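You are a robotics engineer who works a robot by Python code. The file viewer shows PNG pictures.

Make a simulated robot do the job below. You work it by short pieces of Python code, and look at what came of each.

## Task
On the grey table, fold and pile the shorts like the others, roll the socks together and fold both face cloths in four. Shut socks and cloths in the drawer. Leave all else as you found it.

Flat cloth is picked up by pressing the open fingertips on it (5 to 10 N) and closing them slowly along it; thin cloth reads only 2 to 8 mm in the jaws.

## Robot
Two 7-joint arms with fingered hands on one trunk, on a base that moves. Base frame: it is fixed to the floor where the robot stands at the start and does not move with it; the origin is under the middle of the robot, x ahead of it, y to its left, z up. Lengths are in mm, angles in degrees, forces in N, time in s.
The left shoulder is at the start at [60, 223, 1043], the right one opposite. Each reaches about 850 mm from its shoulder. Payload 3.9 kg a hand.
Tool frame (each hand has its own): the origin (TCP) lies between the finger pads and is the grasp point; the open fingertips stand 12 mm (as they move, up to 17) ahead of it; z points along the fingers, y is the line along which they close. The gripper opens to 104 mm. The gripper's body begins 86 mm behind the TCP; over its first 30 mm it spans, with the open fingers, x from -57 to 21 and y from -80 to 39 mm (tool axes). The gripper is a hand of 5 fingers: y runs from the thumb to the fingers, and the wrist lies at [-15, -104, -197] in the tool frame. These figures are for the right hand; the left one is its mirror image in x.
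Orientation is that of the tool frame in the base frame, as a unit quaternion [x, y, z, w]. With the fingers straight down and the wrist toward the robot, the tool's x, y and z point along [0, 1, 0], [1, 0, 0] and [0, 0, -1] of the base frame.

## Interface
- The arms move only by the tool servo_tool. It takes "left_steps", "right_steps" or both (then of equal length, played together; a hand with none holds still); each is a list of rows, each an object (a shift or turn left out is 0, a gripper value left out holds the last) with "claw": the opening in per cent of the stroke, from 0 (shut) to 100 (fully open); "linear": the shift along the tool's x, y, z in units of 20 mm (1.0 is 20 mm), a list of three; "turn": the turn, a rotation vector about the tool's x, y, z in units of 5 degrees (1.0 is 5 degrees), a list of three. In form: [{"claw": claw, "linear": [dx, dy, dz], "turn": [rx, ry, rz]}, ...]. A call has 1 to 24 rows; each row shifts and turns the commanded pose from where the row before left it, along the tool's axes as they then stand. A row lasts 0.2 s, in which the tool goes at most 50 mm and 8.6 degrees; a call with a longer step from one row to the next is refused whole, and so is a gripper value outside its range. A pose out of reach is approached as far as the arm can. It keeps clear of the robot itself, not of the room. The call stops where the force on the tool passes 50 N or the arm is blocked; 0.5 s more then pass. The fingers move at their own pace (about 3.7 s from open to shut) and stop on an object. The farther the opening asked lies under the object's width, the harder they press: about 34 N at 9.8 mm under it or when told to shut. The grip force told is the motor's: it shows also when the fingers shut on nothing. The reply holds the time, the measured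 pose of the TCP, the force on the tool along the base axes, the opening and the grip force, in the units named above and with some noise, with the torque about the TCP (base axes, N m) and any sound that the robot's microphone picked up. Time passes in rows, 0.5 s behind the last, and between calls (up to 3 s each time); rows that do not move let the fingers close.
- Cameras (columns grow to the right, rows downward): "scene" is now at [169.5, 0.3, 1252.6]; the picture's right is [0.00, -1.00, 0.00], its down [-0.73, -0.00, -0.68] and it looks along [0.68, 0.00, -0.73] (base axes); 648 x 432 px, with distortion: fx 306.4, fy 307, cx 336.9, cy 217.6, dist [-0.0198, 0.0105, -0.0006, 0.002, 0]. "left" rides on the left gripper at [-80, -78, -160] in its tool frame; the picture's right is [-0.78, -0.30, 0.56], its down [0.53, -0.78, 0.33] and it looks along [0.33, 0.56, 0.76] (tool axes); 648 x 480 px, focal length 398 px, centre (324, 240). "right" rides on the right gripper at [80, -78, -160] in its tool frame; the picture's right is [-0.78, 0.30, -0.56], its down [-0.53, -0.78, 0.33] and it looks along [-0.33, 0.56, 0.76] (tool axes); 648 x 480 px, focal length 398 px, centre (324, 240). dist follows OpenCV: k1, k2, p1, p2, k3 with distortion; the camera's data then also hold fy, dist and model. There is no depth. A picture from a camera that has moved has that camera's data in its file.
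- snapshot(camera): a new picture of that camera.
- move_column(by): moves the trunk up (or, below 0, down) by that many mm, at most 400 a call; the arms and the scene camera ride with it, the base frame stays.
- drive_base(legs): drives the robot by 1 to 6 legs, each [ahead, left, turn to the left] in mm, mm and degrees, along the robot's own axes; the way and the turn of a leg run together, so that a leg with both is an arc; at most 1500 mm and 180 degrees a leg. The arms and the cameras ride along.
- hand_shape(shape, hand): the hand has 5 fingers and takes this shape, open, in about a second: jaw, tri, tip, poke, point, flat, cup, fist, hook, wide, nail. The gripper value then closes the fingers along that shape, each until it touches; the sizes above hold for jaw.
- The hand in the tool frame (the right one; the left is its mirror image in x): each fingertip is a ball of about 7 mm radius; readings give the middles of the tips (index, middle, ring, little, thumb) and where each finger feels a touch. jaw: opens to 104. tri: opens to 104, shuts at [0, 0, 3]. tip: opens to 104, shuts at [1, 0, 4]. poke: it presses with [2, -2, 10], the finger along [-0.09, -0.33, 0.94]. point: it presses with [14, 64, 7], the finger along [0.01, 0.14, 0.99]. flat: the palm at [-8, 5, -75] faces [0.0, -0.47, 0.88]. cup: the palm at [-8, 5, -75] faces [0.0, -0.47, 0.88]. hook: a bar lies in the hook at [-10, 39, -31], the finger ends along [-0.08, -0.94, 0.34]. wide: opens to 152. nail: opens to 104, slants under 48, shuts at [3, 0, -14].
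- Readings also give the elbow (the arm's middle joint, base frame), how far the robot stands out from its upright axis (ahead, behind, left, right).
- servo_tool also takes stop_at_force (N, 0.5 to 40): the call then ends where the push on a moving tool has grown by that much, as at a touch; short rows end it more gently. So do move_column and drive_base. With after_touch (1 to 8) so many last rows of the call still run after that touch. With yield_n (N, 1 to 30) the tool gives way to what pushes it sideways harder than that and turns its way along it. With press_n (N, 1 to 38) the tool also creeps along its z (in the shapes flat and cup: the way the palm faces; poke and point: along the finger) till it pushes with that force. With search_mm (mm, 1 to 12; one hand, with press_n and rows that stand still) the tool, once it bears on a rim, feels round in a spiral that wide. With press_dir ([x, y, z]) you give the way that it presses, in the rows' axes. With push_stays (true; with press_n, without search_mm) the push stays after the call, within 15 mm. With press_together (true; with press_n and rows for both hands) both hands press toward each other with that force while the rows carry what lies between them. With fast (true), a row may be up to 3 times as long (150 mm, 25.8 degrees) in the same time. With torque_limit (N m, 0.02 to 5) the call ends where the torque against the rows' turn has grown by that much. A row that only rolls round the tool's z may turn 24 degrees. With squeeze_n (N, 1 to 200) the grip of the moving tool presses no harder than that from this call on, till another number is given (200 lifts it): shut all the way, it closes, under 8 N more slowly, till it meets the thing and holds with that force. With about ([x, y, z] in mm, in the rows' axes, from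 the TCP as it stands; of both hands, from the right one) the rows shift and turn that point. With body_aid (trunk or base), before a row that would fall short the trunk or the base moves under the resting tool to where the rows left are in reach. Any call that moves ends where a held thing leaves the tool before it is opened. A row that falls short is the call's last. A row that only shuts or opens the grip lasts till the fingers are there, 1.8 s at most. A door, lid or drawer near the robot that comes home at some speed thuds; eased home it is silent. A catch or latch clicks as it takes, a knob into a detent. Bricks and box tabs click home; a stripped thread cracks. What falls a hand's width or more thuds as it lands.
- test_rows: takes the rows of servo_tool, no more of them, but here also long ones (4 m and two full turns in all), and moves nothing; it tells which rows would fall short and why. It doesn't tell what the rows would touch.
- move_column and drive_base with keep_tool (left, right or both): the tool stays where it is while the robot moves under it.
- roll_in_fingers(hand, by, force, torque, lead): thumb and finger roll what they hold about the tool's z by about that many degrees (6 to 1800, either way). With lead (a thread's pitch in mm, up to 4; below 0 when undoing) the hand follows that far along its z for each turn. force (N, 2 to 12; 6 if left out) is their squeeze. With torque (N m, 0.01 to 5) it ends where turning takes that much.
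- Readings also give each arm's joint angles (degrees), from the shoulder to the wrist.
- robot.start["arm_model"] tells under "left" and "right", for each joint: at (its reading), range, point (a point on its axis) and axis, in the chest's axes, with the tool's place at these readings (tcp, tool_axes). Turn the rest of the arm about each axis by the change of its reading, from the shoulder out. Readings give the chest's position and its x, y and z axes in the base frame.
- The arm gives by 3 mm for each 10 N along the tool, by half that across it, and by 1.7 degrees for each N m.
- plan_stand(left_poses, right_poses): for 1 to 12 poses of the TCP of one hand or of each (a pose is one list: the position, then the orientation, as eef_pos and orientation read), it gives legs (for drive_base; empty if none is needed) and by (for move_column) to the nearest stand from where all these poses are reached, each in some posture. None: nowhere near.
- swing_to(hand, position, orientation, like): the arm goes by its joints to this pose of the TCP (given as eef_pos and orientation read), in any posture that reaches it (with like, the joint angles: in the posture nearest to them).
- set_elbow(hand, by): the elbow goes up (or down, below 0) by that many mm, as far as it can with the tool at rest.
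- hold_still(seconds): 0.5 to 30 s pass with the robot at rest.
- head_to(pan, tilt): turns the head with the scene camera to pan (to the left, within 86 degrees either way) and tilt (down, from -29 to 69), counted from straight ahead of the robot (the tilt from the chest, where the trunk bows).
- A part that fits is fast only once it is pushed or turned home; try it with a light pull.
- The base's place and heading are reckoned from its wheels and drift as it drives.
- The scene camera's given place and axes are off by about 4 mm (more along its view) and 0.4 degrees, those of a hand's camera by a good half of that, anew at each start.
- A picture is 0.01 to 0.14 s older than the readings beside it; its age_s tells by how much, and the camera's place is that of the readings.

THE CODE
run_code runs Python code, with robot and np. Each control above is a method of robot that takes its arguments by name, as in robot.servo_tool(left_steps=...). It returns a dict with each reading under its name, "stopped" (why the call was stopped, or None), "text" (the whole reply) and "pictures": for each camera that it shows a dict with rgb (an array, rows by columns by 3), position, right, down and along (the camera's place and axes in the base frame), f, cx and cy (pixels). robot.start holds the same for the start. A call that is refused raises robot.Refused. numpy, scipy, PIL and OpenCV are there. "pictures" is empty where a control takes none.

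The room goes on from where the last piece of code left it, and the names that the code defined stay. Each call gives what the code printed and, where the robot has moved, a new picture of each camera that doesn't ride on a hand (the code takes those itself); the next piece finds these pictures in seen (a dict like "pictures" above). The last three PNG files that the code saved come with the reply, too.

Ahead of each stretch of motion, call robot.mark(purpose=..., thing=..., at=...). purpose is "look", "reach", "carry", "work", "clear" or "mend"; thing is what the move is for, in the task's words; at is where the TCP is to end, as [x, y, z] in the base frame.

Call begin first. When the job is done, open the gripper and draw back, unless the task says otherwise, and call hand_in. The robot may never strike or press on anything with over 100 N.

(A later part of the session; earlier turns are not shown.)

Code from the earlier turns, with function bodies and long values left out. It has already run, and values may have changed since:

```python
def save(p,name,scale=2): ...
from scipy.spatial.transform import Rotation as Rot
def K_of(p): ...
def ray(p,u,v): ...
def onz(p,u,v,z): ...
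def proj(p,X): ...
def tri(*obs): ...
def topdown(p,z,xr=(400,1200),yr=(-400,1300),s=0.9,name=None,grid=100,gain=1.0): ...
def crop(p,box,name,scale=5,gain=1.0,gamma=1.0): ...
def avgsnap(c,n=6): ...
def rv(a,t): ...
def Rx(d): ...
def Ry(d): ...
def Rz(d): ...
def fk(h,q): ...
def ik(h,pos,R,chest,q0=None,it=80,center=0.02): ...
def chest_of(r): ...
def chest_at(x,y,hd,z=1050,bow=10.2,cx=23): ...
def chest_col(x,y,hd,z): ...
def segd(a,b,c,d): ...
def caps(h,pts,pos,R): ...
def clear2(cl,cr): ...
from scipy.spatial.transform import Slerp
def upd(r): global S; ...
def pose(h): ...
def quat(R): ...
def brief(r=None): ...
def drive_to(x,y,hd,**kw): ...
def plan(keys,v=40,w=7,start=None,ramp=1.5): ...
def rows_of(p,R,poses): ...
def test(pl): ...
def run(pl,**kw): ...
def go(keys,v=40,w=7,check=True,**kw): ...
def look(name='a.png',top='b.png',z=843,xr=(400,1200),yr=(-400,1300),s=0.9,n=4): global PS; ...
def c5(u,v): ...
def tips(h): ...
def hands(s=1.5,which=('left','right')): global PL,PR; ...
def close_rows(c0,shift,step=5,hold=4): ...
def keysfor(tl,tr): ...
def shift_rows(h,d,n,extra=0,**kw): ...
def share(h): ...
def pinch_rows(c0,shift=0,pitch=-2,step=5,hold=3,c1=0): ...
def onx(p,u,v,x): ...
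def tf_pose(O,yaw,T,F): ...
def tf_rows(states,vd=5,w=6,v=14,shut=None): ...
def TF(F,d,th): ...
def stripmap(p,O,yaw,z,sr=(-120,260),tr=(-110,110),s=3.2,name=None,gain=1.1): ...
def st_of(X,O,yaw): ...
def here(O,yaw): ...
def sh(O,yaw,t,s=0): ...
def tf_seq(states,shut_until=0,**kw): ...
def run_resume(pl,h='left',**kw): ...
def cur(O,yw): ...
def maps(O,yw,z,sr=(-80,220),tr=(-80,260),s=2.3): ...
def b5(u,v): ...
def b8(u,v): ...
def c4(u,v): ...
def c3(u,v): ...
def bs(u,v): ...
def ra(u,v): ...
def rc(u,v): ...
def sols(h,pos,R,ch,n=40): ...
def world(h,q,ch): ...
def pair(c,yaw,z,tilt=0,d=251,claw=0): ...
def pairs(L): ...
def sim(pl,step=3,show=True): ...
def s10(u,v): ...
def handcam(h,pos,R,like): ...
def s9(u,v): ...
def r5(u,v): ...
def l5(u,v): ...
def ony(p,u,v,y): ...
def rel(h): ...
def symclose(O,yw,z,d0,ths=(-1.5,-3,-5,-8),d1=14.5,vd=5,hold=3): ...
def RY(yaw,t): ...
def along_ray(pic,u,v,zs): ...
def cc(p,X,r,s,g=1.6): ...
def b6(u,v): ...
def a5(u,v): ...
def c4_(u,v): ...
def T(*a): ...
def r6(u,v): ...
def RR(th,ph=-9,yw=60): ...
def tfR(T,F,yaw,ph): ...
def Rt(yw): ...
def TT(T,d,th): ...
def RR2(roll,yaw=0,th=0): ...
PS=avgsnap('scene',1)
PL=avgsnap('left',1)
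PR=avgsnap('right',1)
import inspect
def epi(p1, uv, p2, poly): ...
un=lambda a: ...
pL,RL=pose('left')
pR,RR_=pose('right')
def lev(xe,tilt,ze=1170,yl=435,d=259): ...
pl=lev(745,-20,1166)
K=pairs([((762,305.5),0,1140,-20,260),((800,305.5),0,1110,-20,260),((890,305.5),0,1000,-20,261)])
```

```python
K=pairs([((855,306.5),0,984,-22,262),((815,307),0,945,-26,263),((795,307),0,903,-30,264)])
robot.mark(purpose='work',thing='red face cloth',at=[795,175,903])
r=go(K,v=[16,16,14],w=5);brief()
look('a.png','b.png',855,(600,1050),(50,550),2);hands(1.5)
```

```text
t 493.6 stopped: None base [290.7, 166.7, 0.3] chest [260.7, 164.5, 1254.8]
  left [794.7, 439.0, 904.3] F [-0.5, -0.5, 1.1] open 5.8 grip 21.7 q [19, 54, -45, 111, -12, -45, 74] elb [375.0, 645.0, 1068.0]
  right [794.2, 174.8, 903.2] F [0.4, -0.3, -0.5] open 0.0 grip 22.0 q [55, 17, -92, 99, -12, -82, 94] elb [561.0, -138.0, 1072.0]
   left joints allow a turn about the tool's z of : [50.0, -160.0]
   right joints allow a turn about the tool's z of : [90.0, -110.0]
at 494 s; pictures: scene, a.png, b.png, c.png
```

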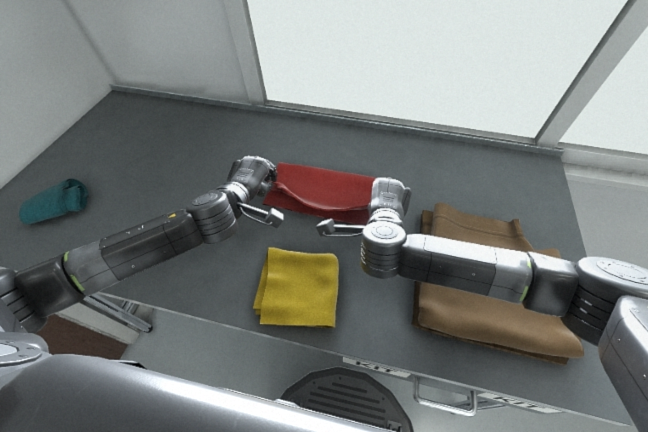

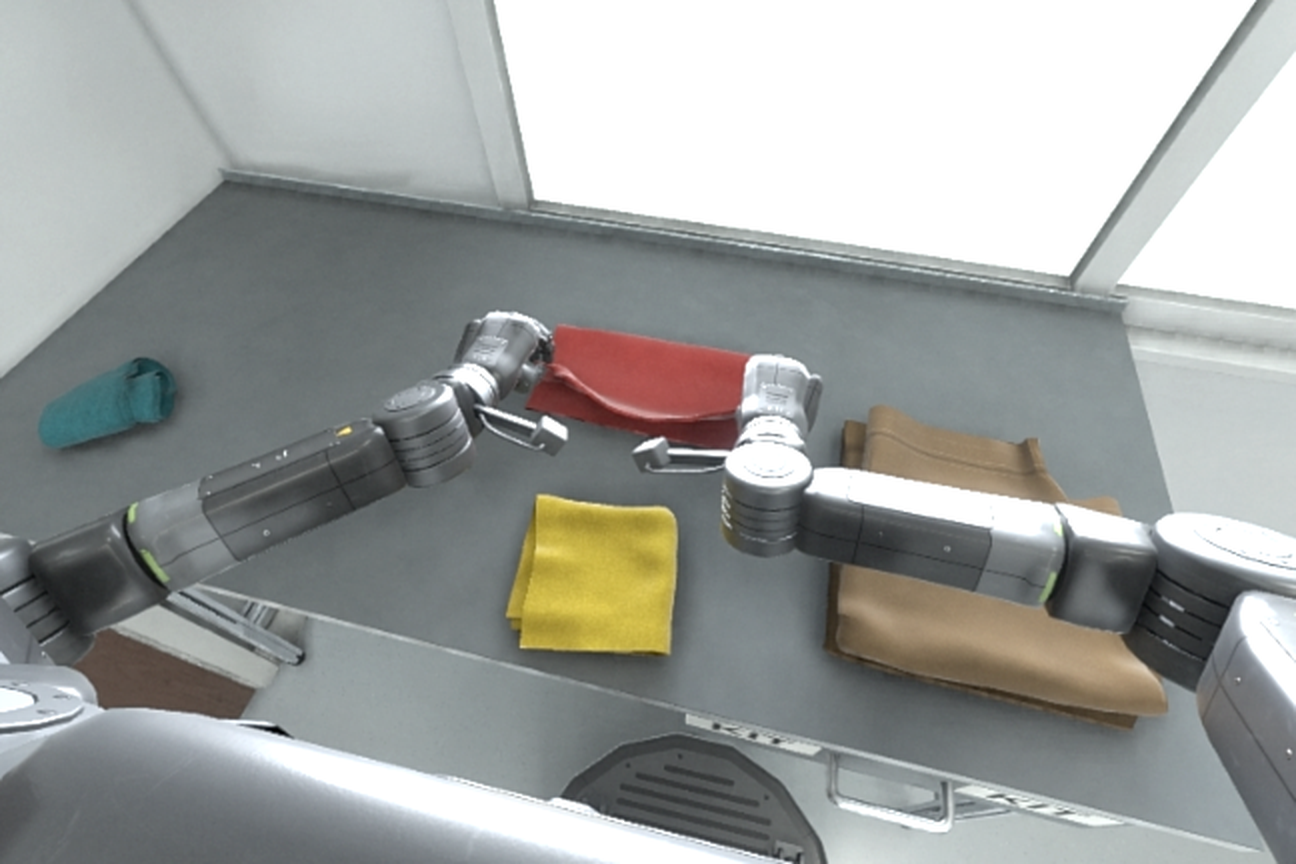

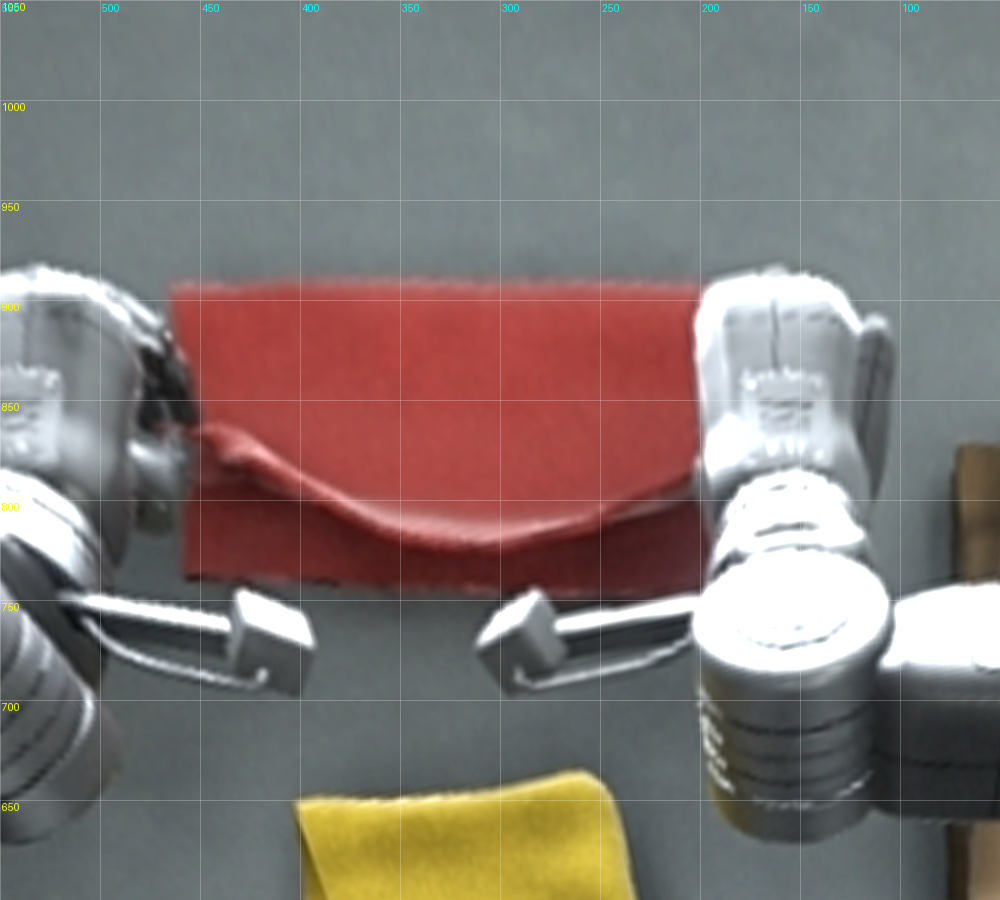

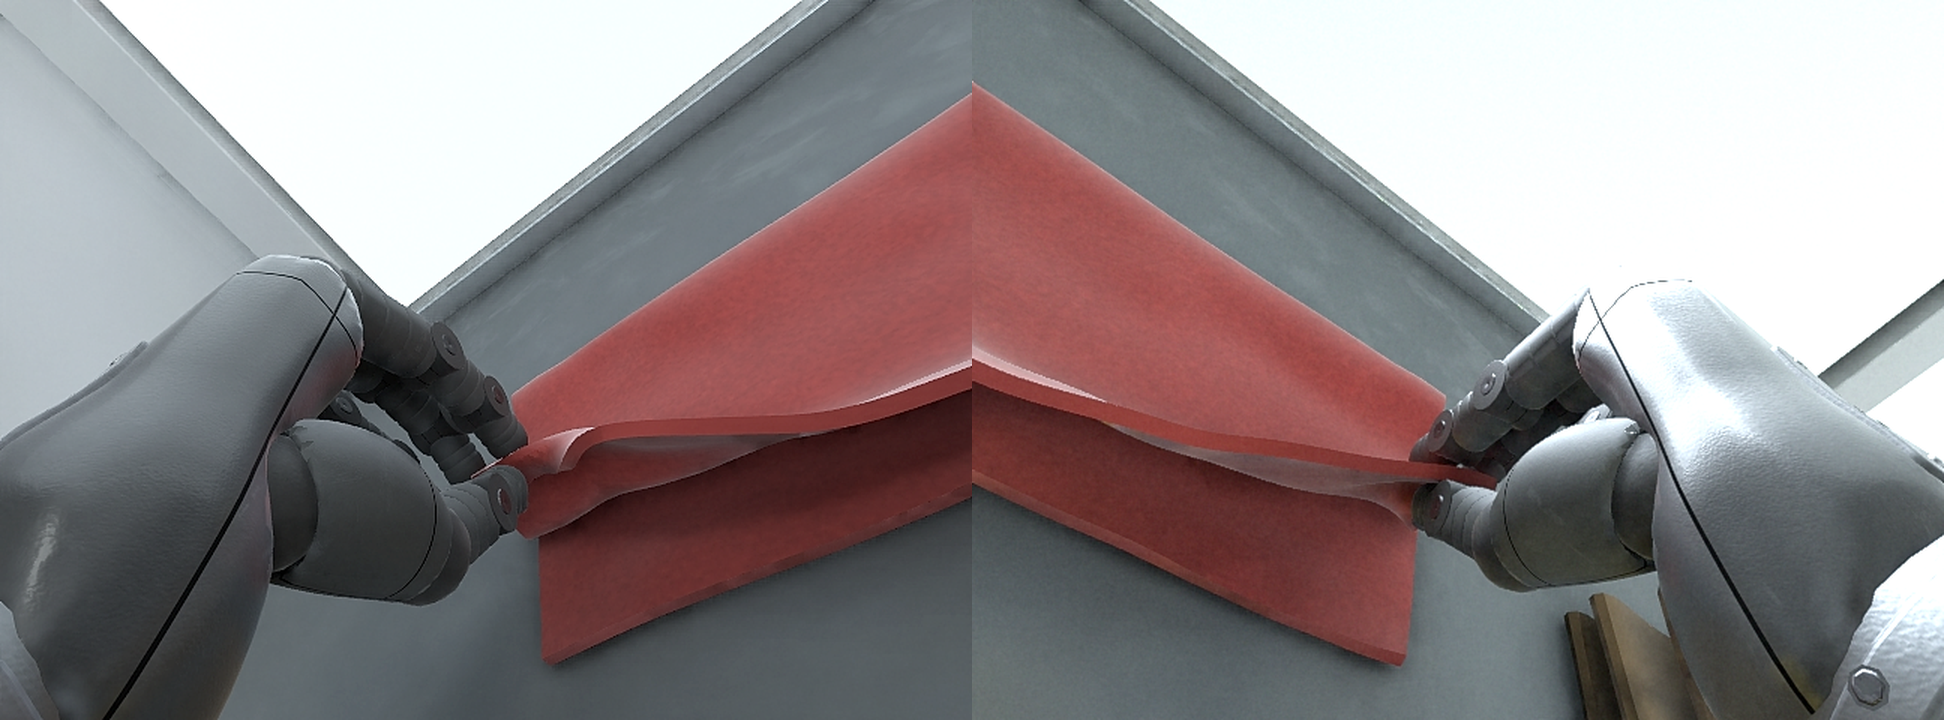

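```python
R30=RY(0,-30)
robot.mark(purpose='work',thing='red face cloth',at=[781,174,882])
r=go({'left':[((786,440,882),R30,0)],'right':[((781,174,882),R30,0)]},v=10,w=5)
hands(1.5)
robot.mark(purpose='clear',thing='red face cloth',at=[725,160,950])
pl={h:[] for h in ('left','right')}
for h,x,y in (('left',786,440),('right',781,174)):
    for dx,z,c in [(0,882.5,10),(-2,884,20),(-5,886,28),(-11,887,32),(-20,888,32),(-31,890,32),(-42,897,32),(-51,912,32),(-56,932,32),(-57,950,32)]:
        pl[h].append((np.array([x+dx,y+(1 if h=='left' else -1)*max(0,z-890)*0.25,z]),R30,c))
r=run(pl);brief()
look('a.png','b.png',858,(600,1050),(50,550),2)
```

```text
t 498.0 stopped: None base [290.7, 166.7, 0.3] chest [260.0, 164.6, 1255.3]
  left [729.0, 454.5, 950.1] F [-0.4, -0.5, 1.0] open 32.0 grip 0.0 q [10, 68, -40, 128, -12, -50, 80] elb [334.0, 684.0, 1123.0]
  right [723.7, 158.9, 949.8] F [0.1, -0.2, -0.2] open 33.8 grip 0.0 q [55, 22, -93, 118, -14, -97, 92] elb [555.0, -160.0, 1074.0]
   left joints allow a turn about the tool's z of : [40.0, -120.0]
   right joints allow a turn about the tool's z of : [60.0, -110.0]
at 498 s; pictures: scene, c.png, a.png, b.png
```

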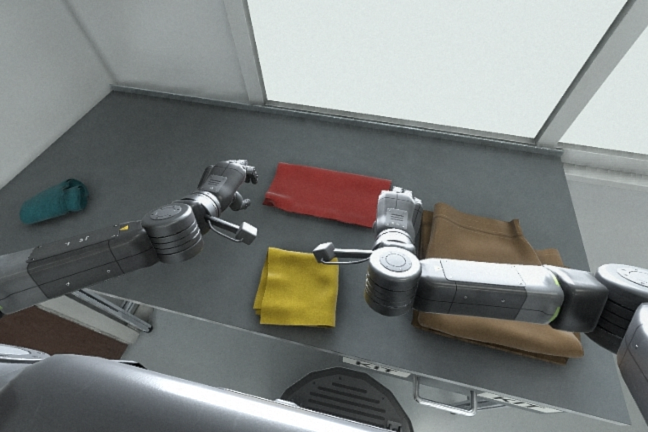

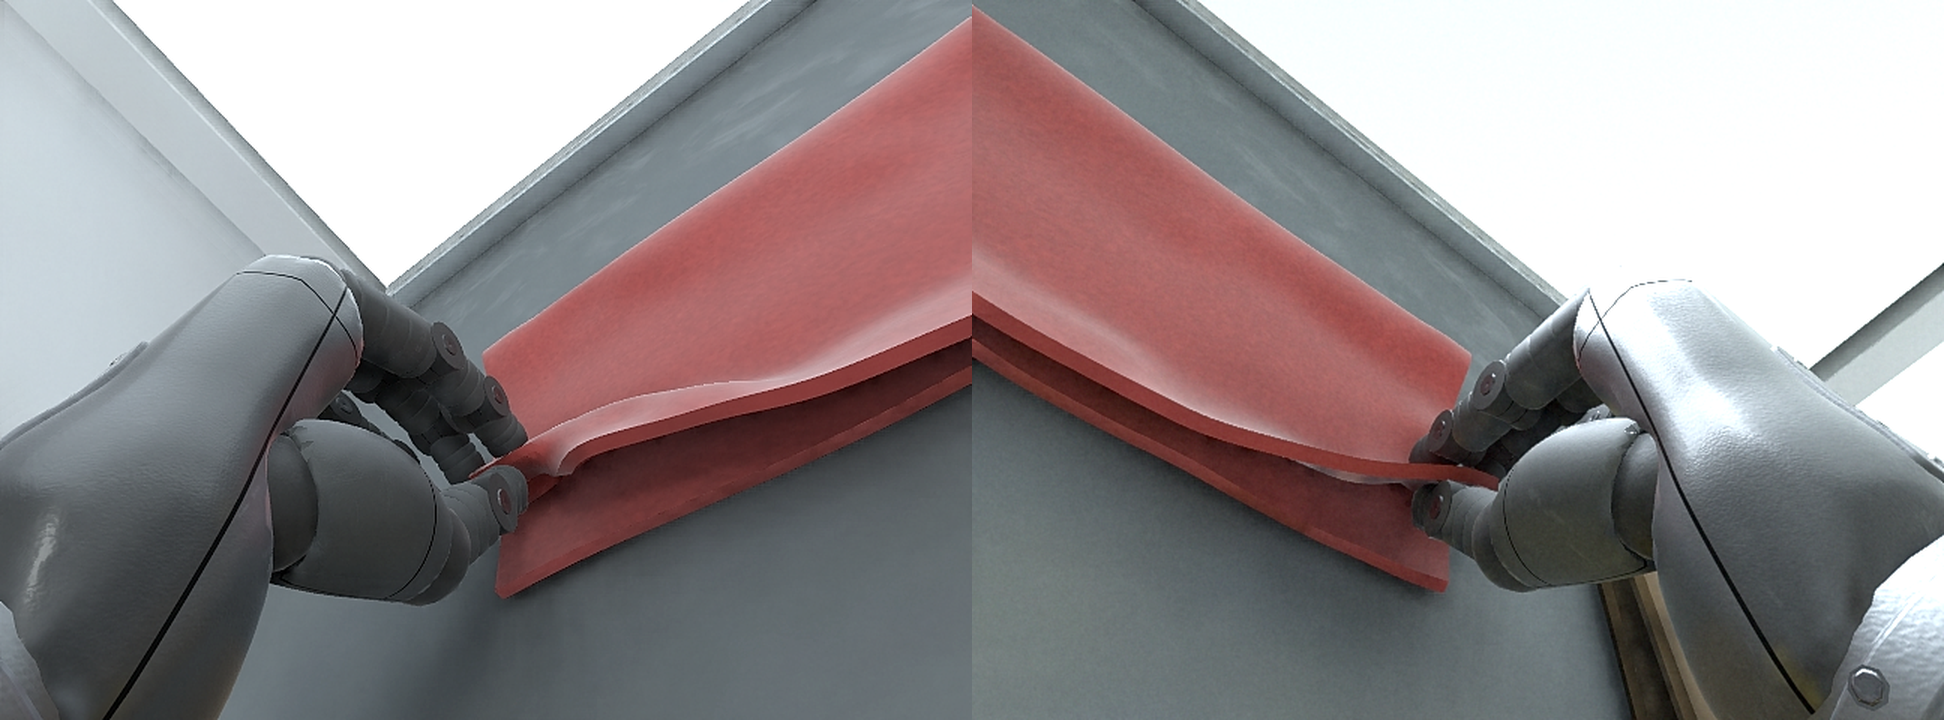

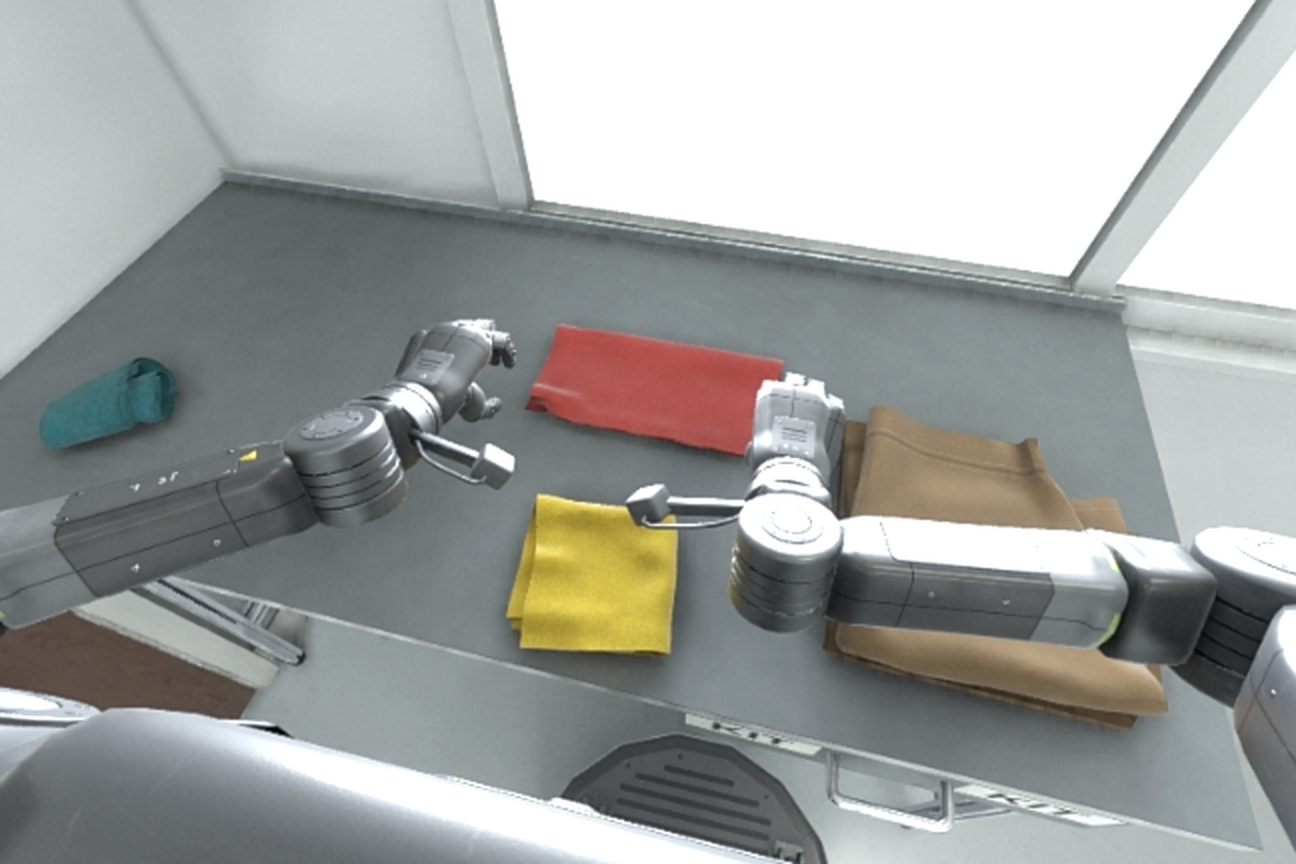

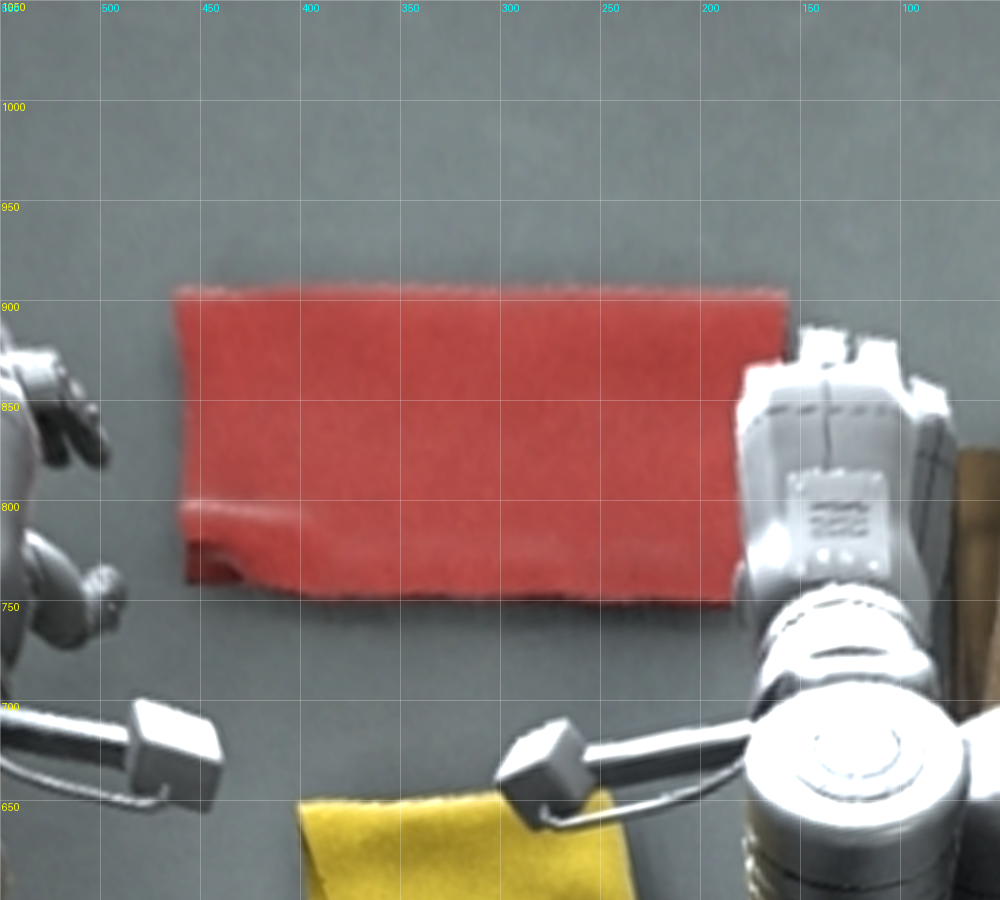

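```python
hands(1.5);crop(PS,(250,170,320,220),'a.png',12,1.4,0.8)
uv=proj(PL,[[775,445,860]])[0];print(uv)
crop(PL,(int(uv[0])-90,int(uv[1])-80,int(uv[0])+110,int(uv[1])+70),'b.png',6,1.3,0.8)
```

```text
[428.87593549 340.60396604]
at 498 s; pictures: c.png, a.png, b.png
```

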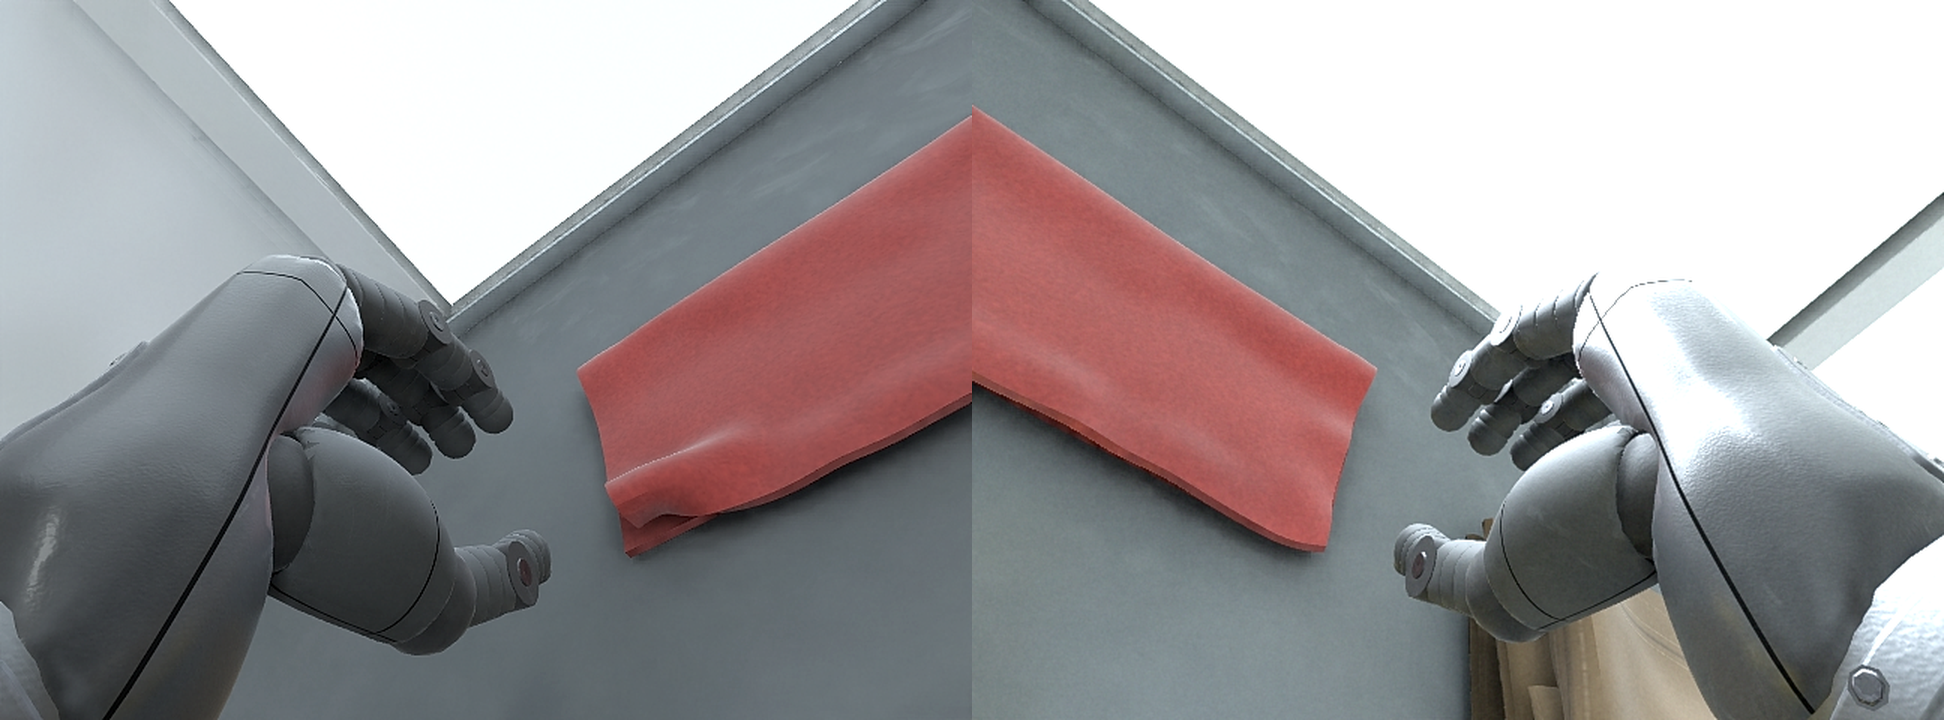

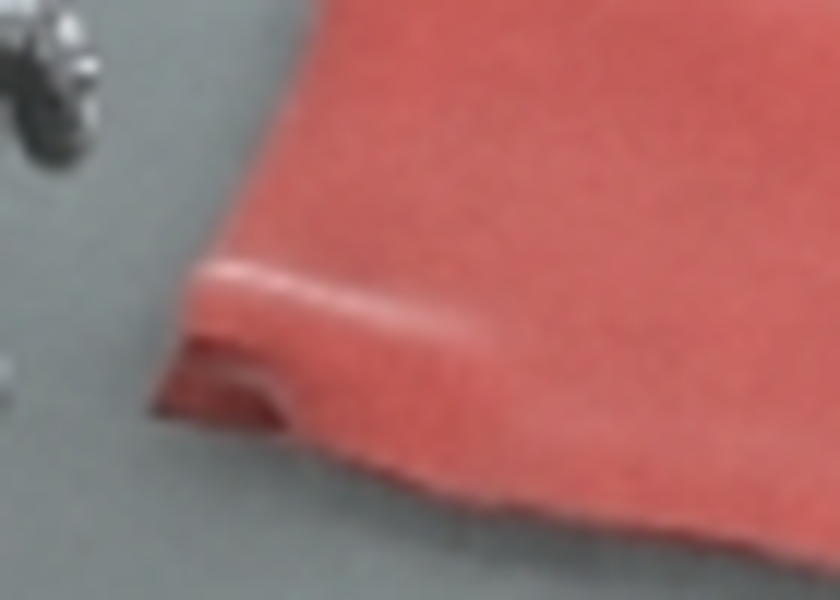

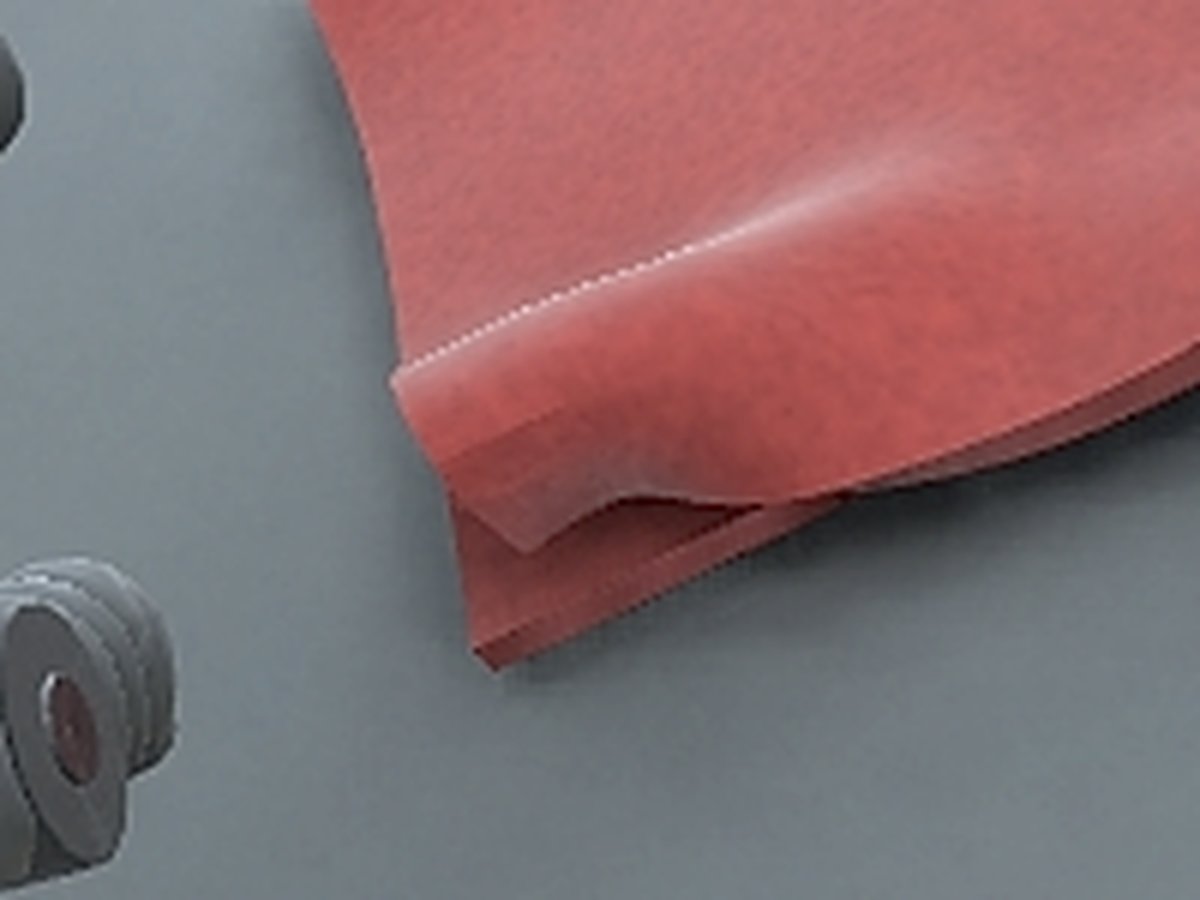

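```python
import linecache
ks=[k for k in linecache.cache if k.startswith('<') or 'piece' in k or 'code' in k.lower()];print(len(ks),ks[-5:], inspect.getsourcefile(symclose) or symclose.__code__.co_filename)
```

```text
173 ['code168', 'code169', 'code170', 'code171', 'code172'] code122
at 498 s; pictures: none, as the robot has not moved
```

```python
for nm,pic,uv,z in [('nearL',PL,(626/1.5,553/1.5),855),('farL',PL,(579/1.5,371/1.5),866),('nearR',PR,((1326-972)/1.5,550/1.5),858),('farR',PR,((1377-972)/1.5,370/1.5),866)]:
    print(nm,onz(pic,uv[0]-.5,uv[1]-.5,z).round(1))
O2=(821,312)
st,sq=symclose(O2,-90,870,91);p0,R0,c0=tf_pose(*st[0]);print(p0,c0)
K={'left':[((770,400,945),RY(-45,-15),60),((815,322,918),RY(-86,-2),c0),(p0+[0,0,22],R0,c0)]}
pl=plan(K,[35,30,18],8);t=test(pl);print(t,len(pl['left']));sim(pl,4)
```

```text
nearL [763.5 460.  855. ]
farL [899.5 458.6 866. ]
nearR [760.7 153.6 858. ]
farR [906.1 149.4 866. ]
[821.         312.09161932 873.49880064] 73.5576923076923
every row is in reach 15
0 l e0 q[11, 68, -41, 126, -9, -47, 78] elb[335, 687, 1126] wr[544, 474, 1072] gap 76
4 l e0 q[44, 71, -66, 113, 45, -23, 27] elb[386, 692, 1173] wr[620, 514, 1099] gap 115
8 l e0 q[64, 57, -78, 93, 103, -38, -40] elb[470, 654, 1173] wr[725, 499, 1115] gap 134
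12 l e0 q[67, 35, -76, 66, 108, -65, -68] elb[554, 562, 1151] wr[825, 432, 1109] gap 100
14 l e0 q[65, 31, -74, 60, 107, -67, -73] elb[562, 542, 1139] wr[836, 422, 1090] gap 98
at 498 s; pictures: scene
```

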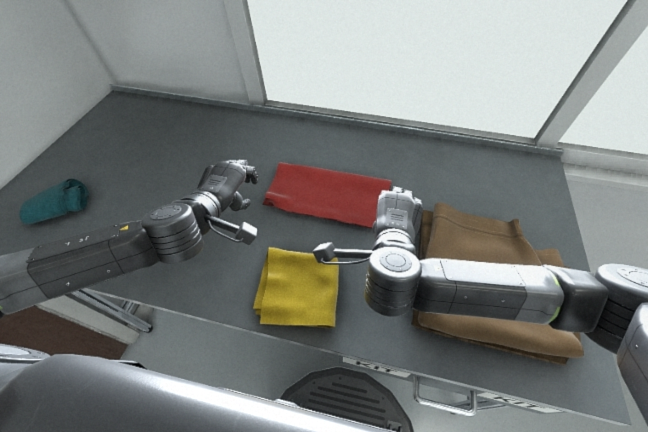

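```python
O2=(823,311.5)
st,sq=symclose(O2,-90,869.5,91);p0,R0,c0=tf_pose(*st[0])
K={'left':[((770,400,945),RY(-45,-15),60),((816,322,918),RY(-86,-2),c0),(p0+[0,0,18],R0,c0),(p0+[0,0,1],R0,c0)]}
robot.mark(purpose='reach',thing='red face cloth: second fold',at=p0.round().tolist())
r=go(K,[35,30,18,12],8)
r=upd(robot.servo_tool(left_steps=[{'claw':c0}]*3,press_n=8));brief();print(share('left'),tips('left').round())
look(None,'b.png',859,(660,1020),(80,540),2.2);hands(1.3)
```

```text
t 502.6 stopped: None base [290.7, 166.7, 0.3] chest [260.7, 163.4, 1255.4]
  left [824.1, 311.5, 871.8] F [-1.0, -0.1, 6.1] open 77.0 grip 0.1 q [65, 30, -77, 58, 109, -64, -76] elb [564.0, 535.0, 1134.0]
  right [723.4, 158.1, 949.9] F [0.2, 0.0, -0.4] open 33.8 grip 0.0 q [55, 22, -93, 118, -14, -97, 92] elb [555.0, -160.0, 1074.0]
   left_mean force : [-0.54, -0.39, 3.88]
   right_mean force : [0.49, -0.18, -0.39]
   left joints allow a turn about the tool's z of : [40.0, -220.0]
[  6. -35.  -2.] [[819. 267. 868.]
 [835. 266. 868.]
 [853. 265. 874.]
 [866. 267. 887.]
 [824. 358. 867.]]
at 503 s; pictures: scene, b.png, c.png
```

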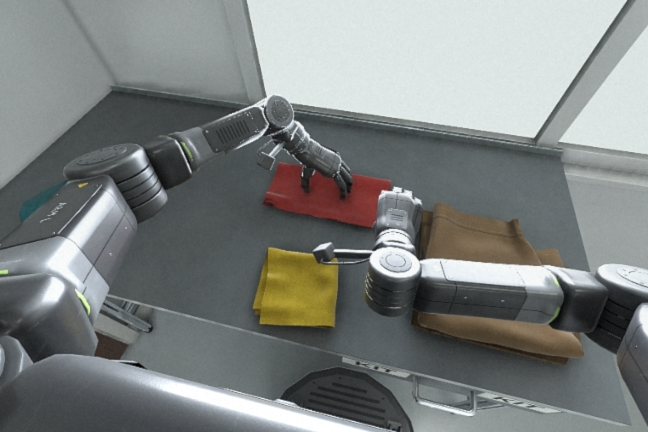

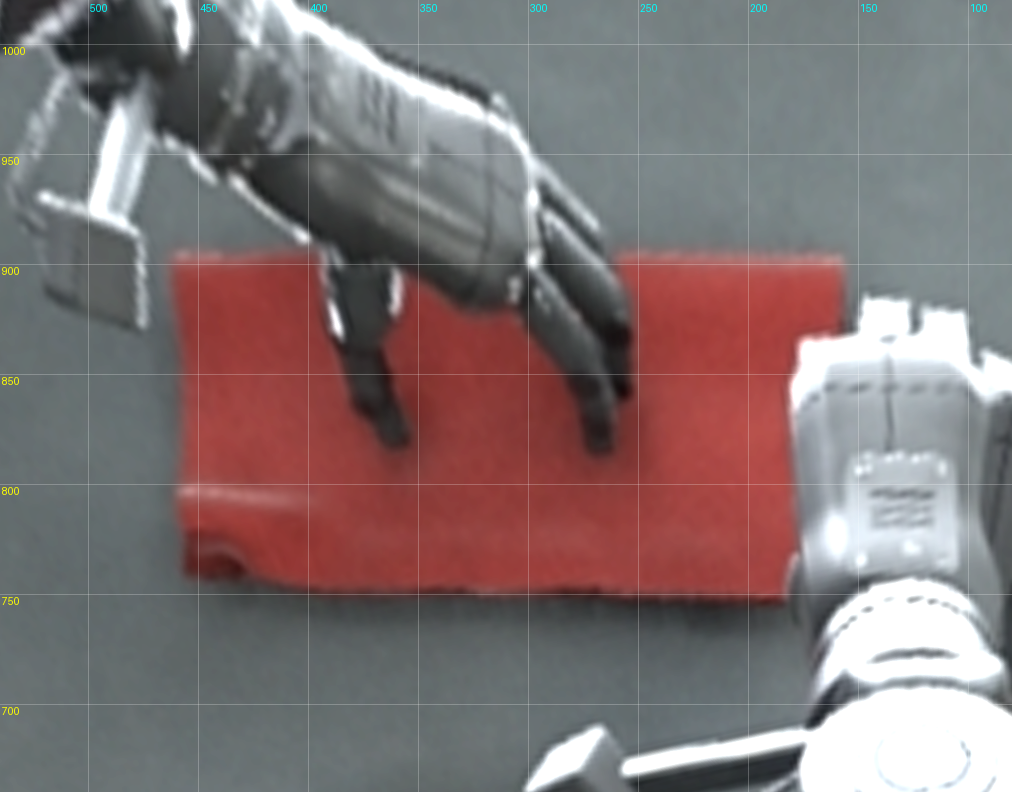

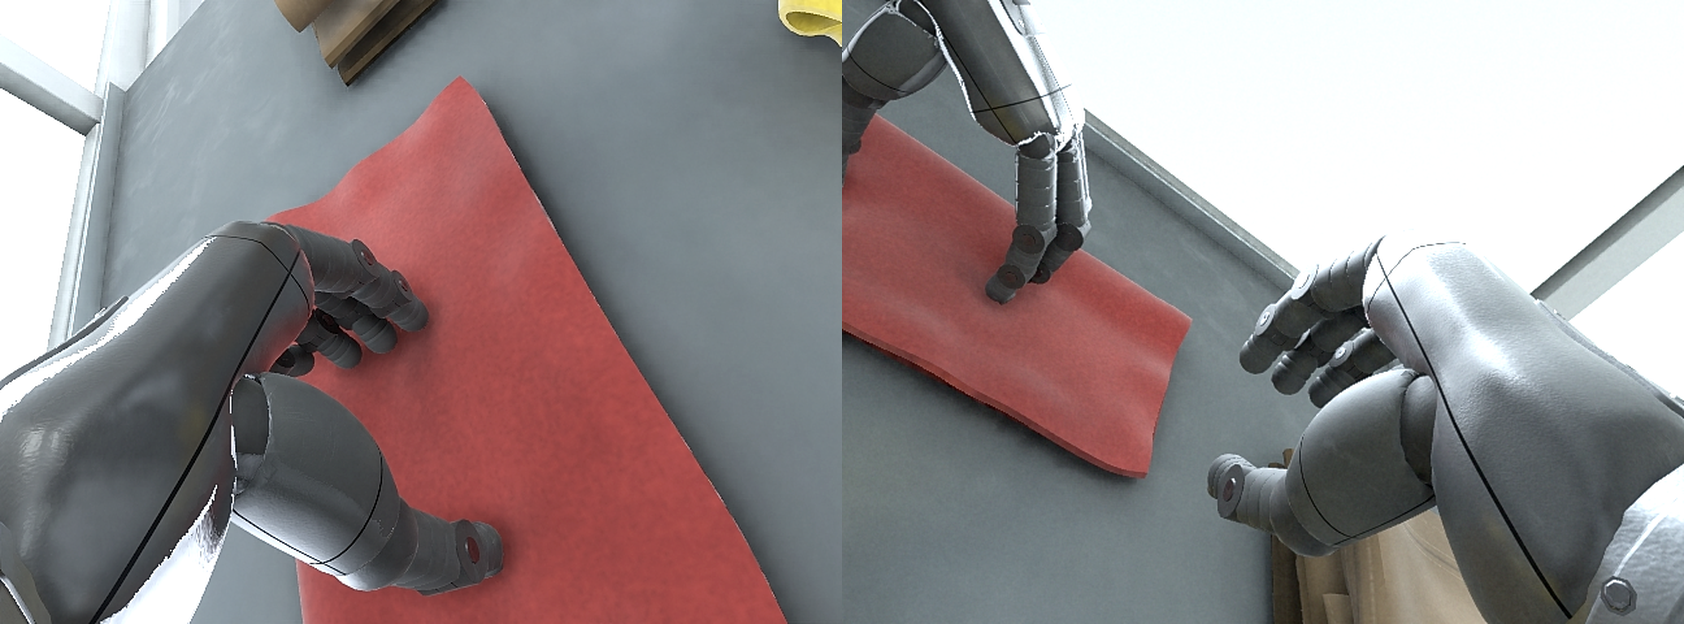

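```python
robot.mark(purpose='work',thing='red face cloth: second fold',at=[823,312,872])
r=upd(robot.servo_tool(left_steps=rows_of(p0,R0,sq),press_n=8));brief();print(share('left'),tips('left').round())
look(None,'b.png',859,(660,1020),(80,540),2.2);hands(1.3)
```

```text
t 506.7 stopped: None base [290.7, 166.7, 0.3] chest [260.5, 163.5, 1255.3]
  left [825.3, 310.6, 869.5] F [-0.9, 0.0, 8.2] open 16.6 grip 22.1 q [62, 30, -72, 54, 114, -66, -83] elb [558.0, 534.0, 1121.0]
  right [723.6, 158.2, 949.9] F [0.2, -0.1, -0.6] open 33.8 grip 0.1 q [55, 22, -93, 118, -14, -97, 92] elb [555.0, -160.0, 1074.0]
   left_mean force : [-1.05, 0.14, 8.1]
   right_mean force : [0.35, -0.13, -0.47]
   left joints allow a turn about the tool's z of : [30.0, -40.0]
[ 2.  0. -0.] [[820. 292. 868.]
 [836. 292. 869.]
 [852. 296. 872.]
 [868. 297. 884.]
 [824. 314. 870.]]
at 507 s; pictures: scene, b.png, c.png
```

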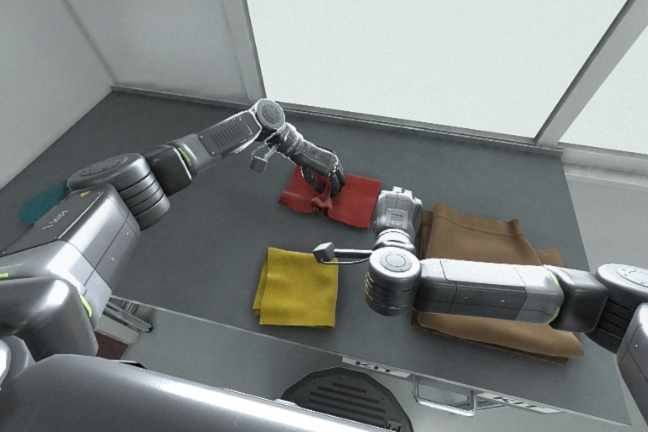

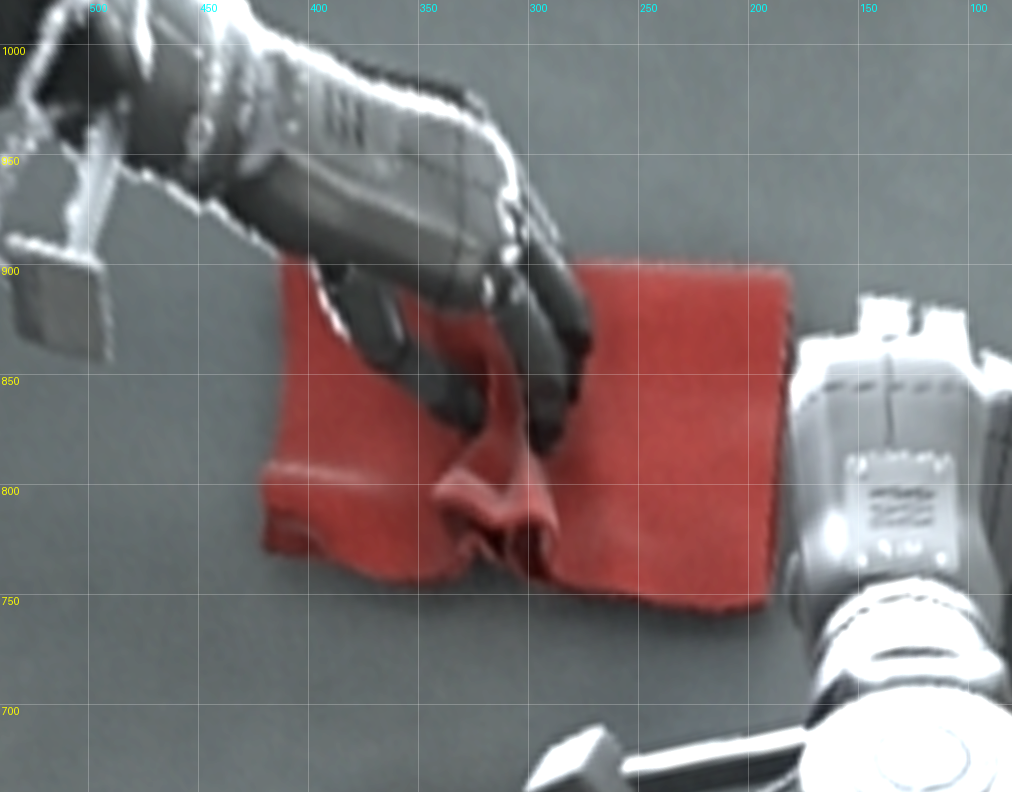

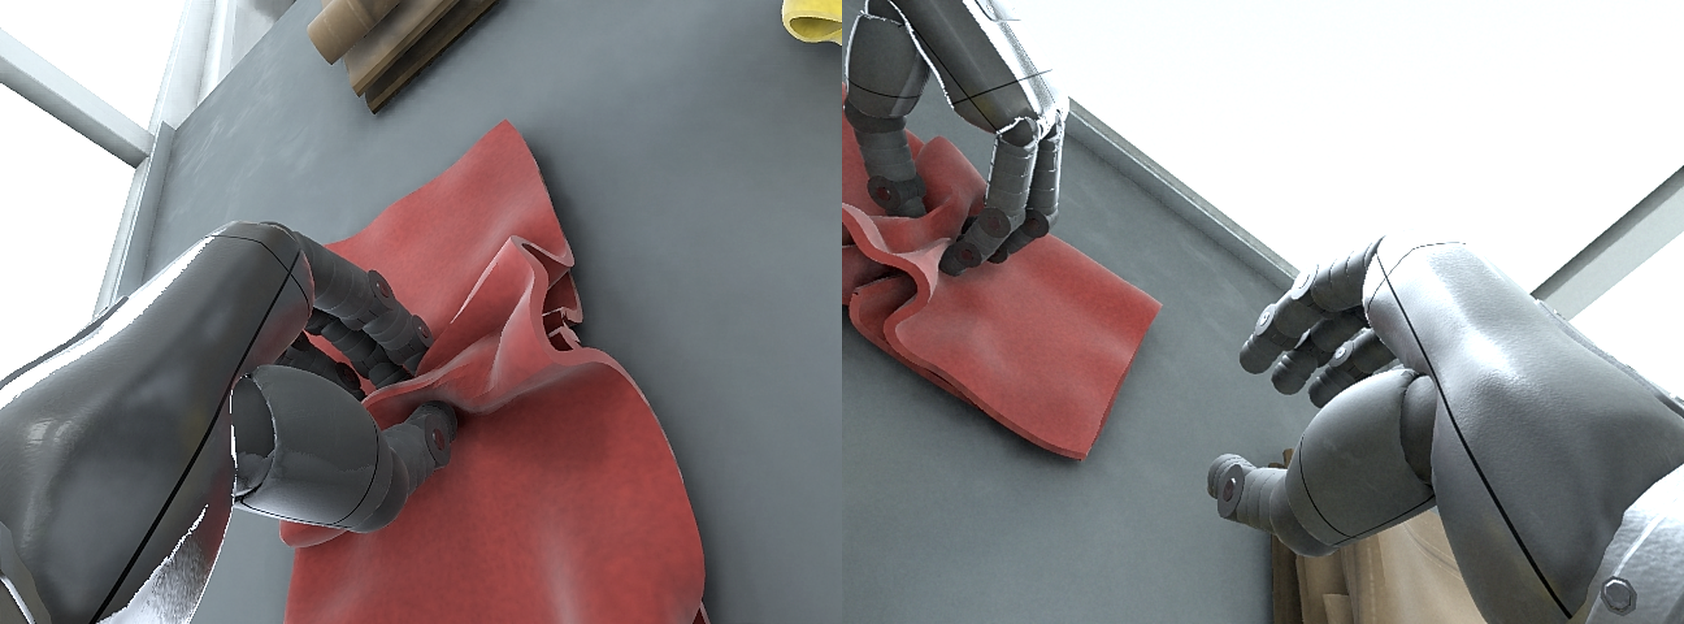

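```python
K={'left':[((824,311,910),RY(-90,-8),0),((800,335,985),RY(-88,-6),0),((720,440,1035),RY(-75,-2),0)]}
pl=plan(K,[14,22,24],5,ramp=2.5);t=test(pl);print(t)
robot.mark(purpose='work',thing='red face cloth: second fold',at=[720,440,1035])
if not isinstance(t,dict):
    r=run(pl);brief()
    look('a.png',None);hands(1.3);crop(PS,(180,120,340,260),'b.png',6,1.6,0.85)
```

```text
every row is in reach
t 510.7 stopped: None base [290.7, 166.7, 0.3] chest [260.7, 164.8, 1256.1]
  left [719.3, 441.1, 1030.9] F [-0.1, -0.6, -0.1] open 14.0 grip 22.2 q [70, 68, -70, 99, 112, -66, -51] elb [432.0, 683.0, 1215.0]
  right [723.8, 158.5, 949.8] F [0.7, 0.1, -0.4] open 33.8 grip 0.1 q [55, 22, -93, 118, -14, -97, 92] elb [554.1, -161.0, 1074.0]
   left joints allow a turn about the tool's z of : [140.0, -190.0]
at 513 s; pictures: scene, a.png, c.png, b.png
```

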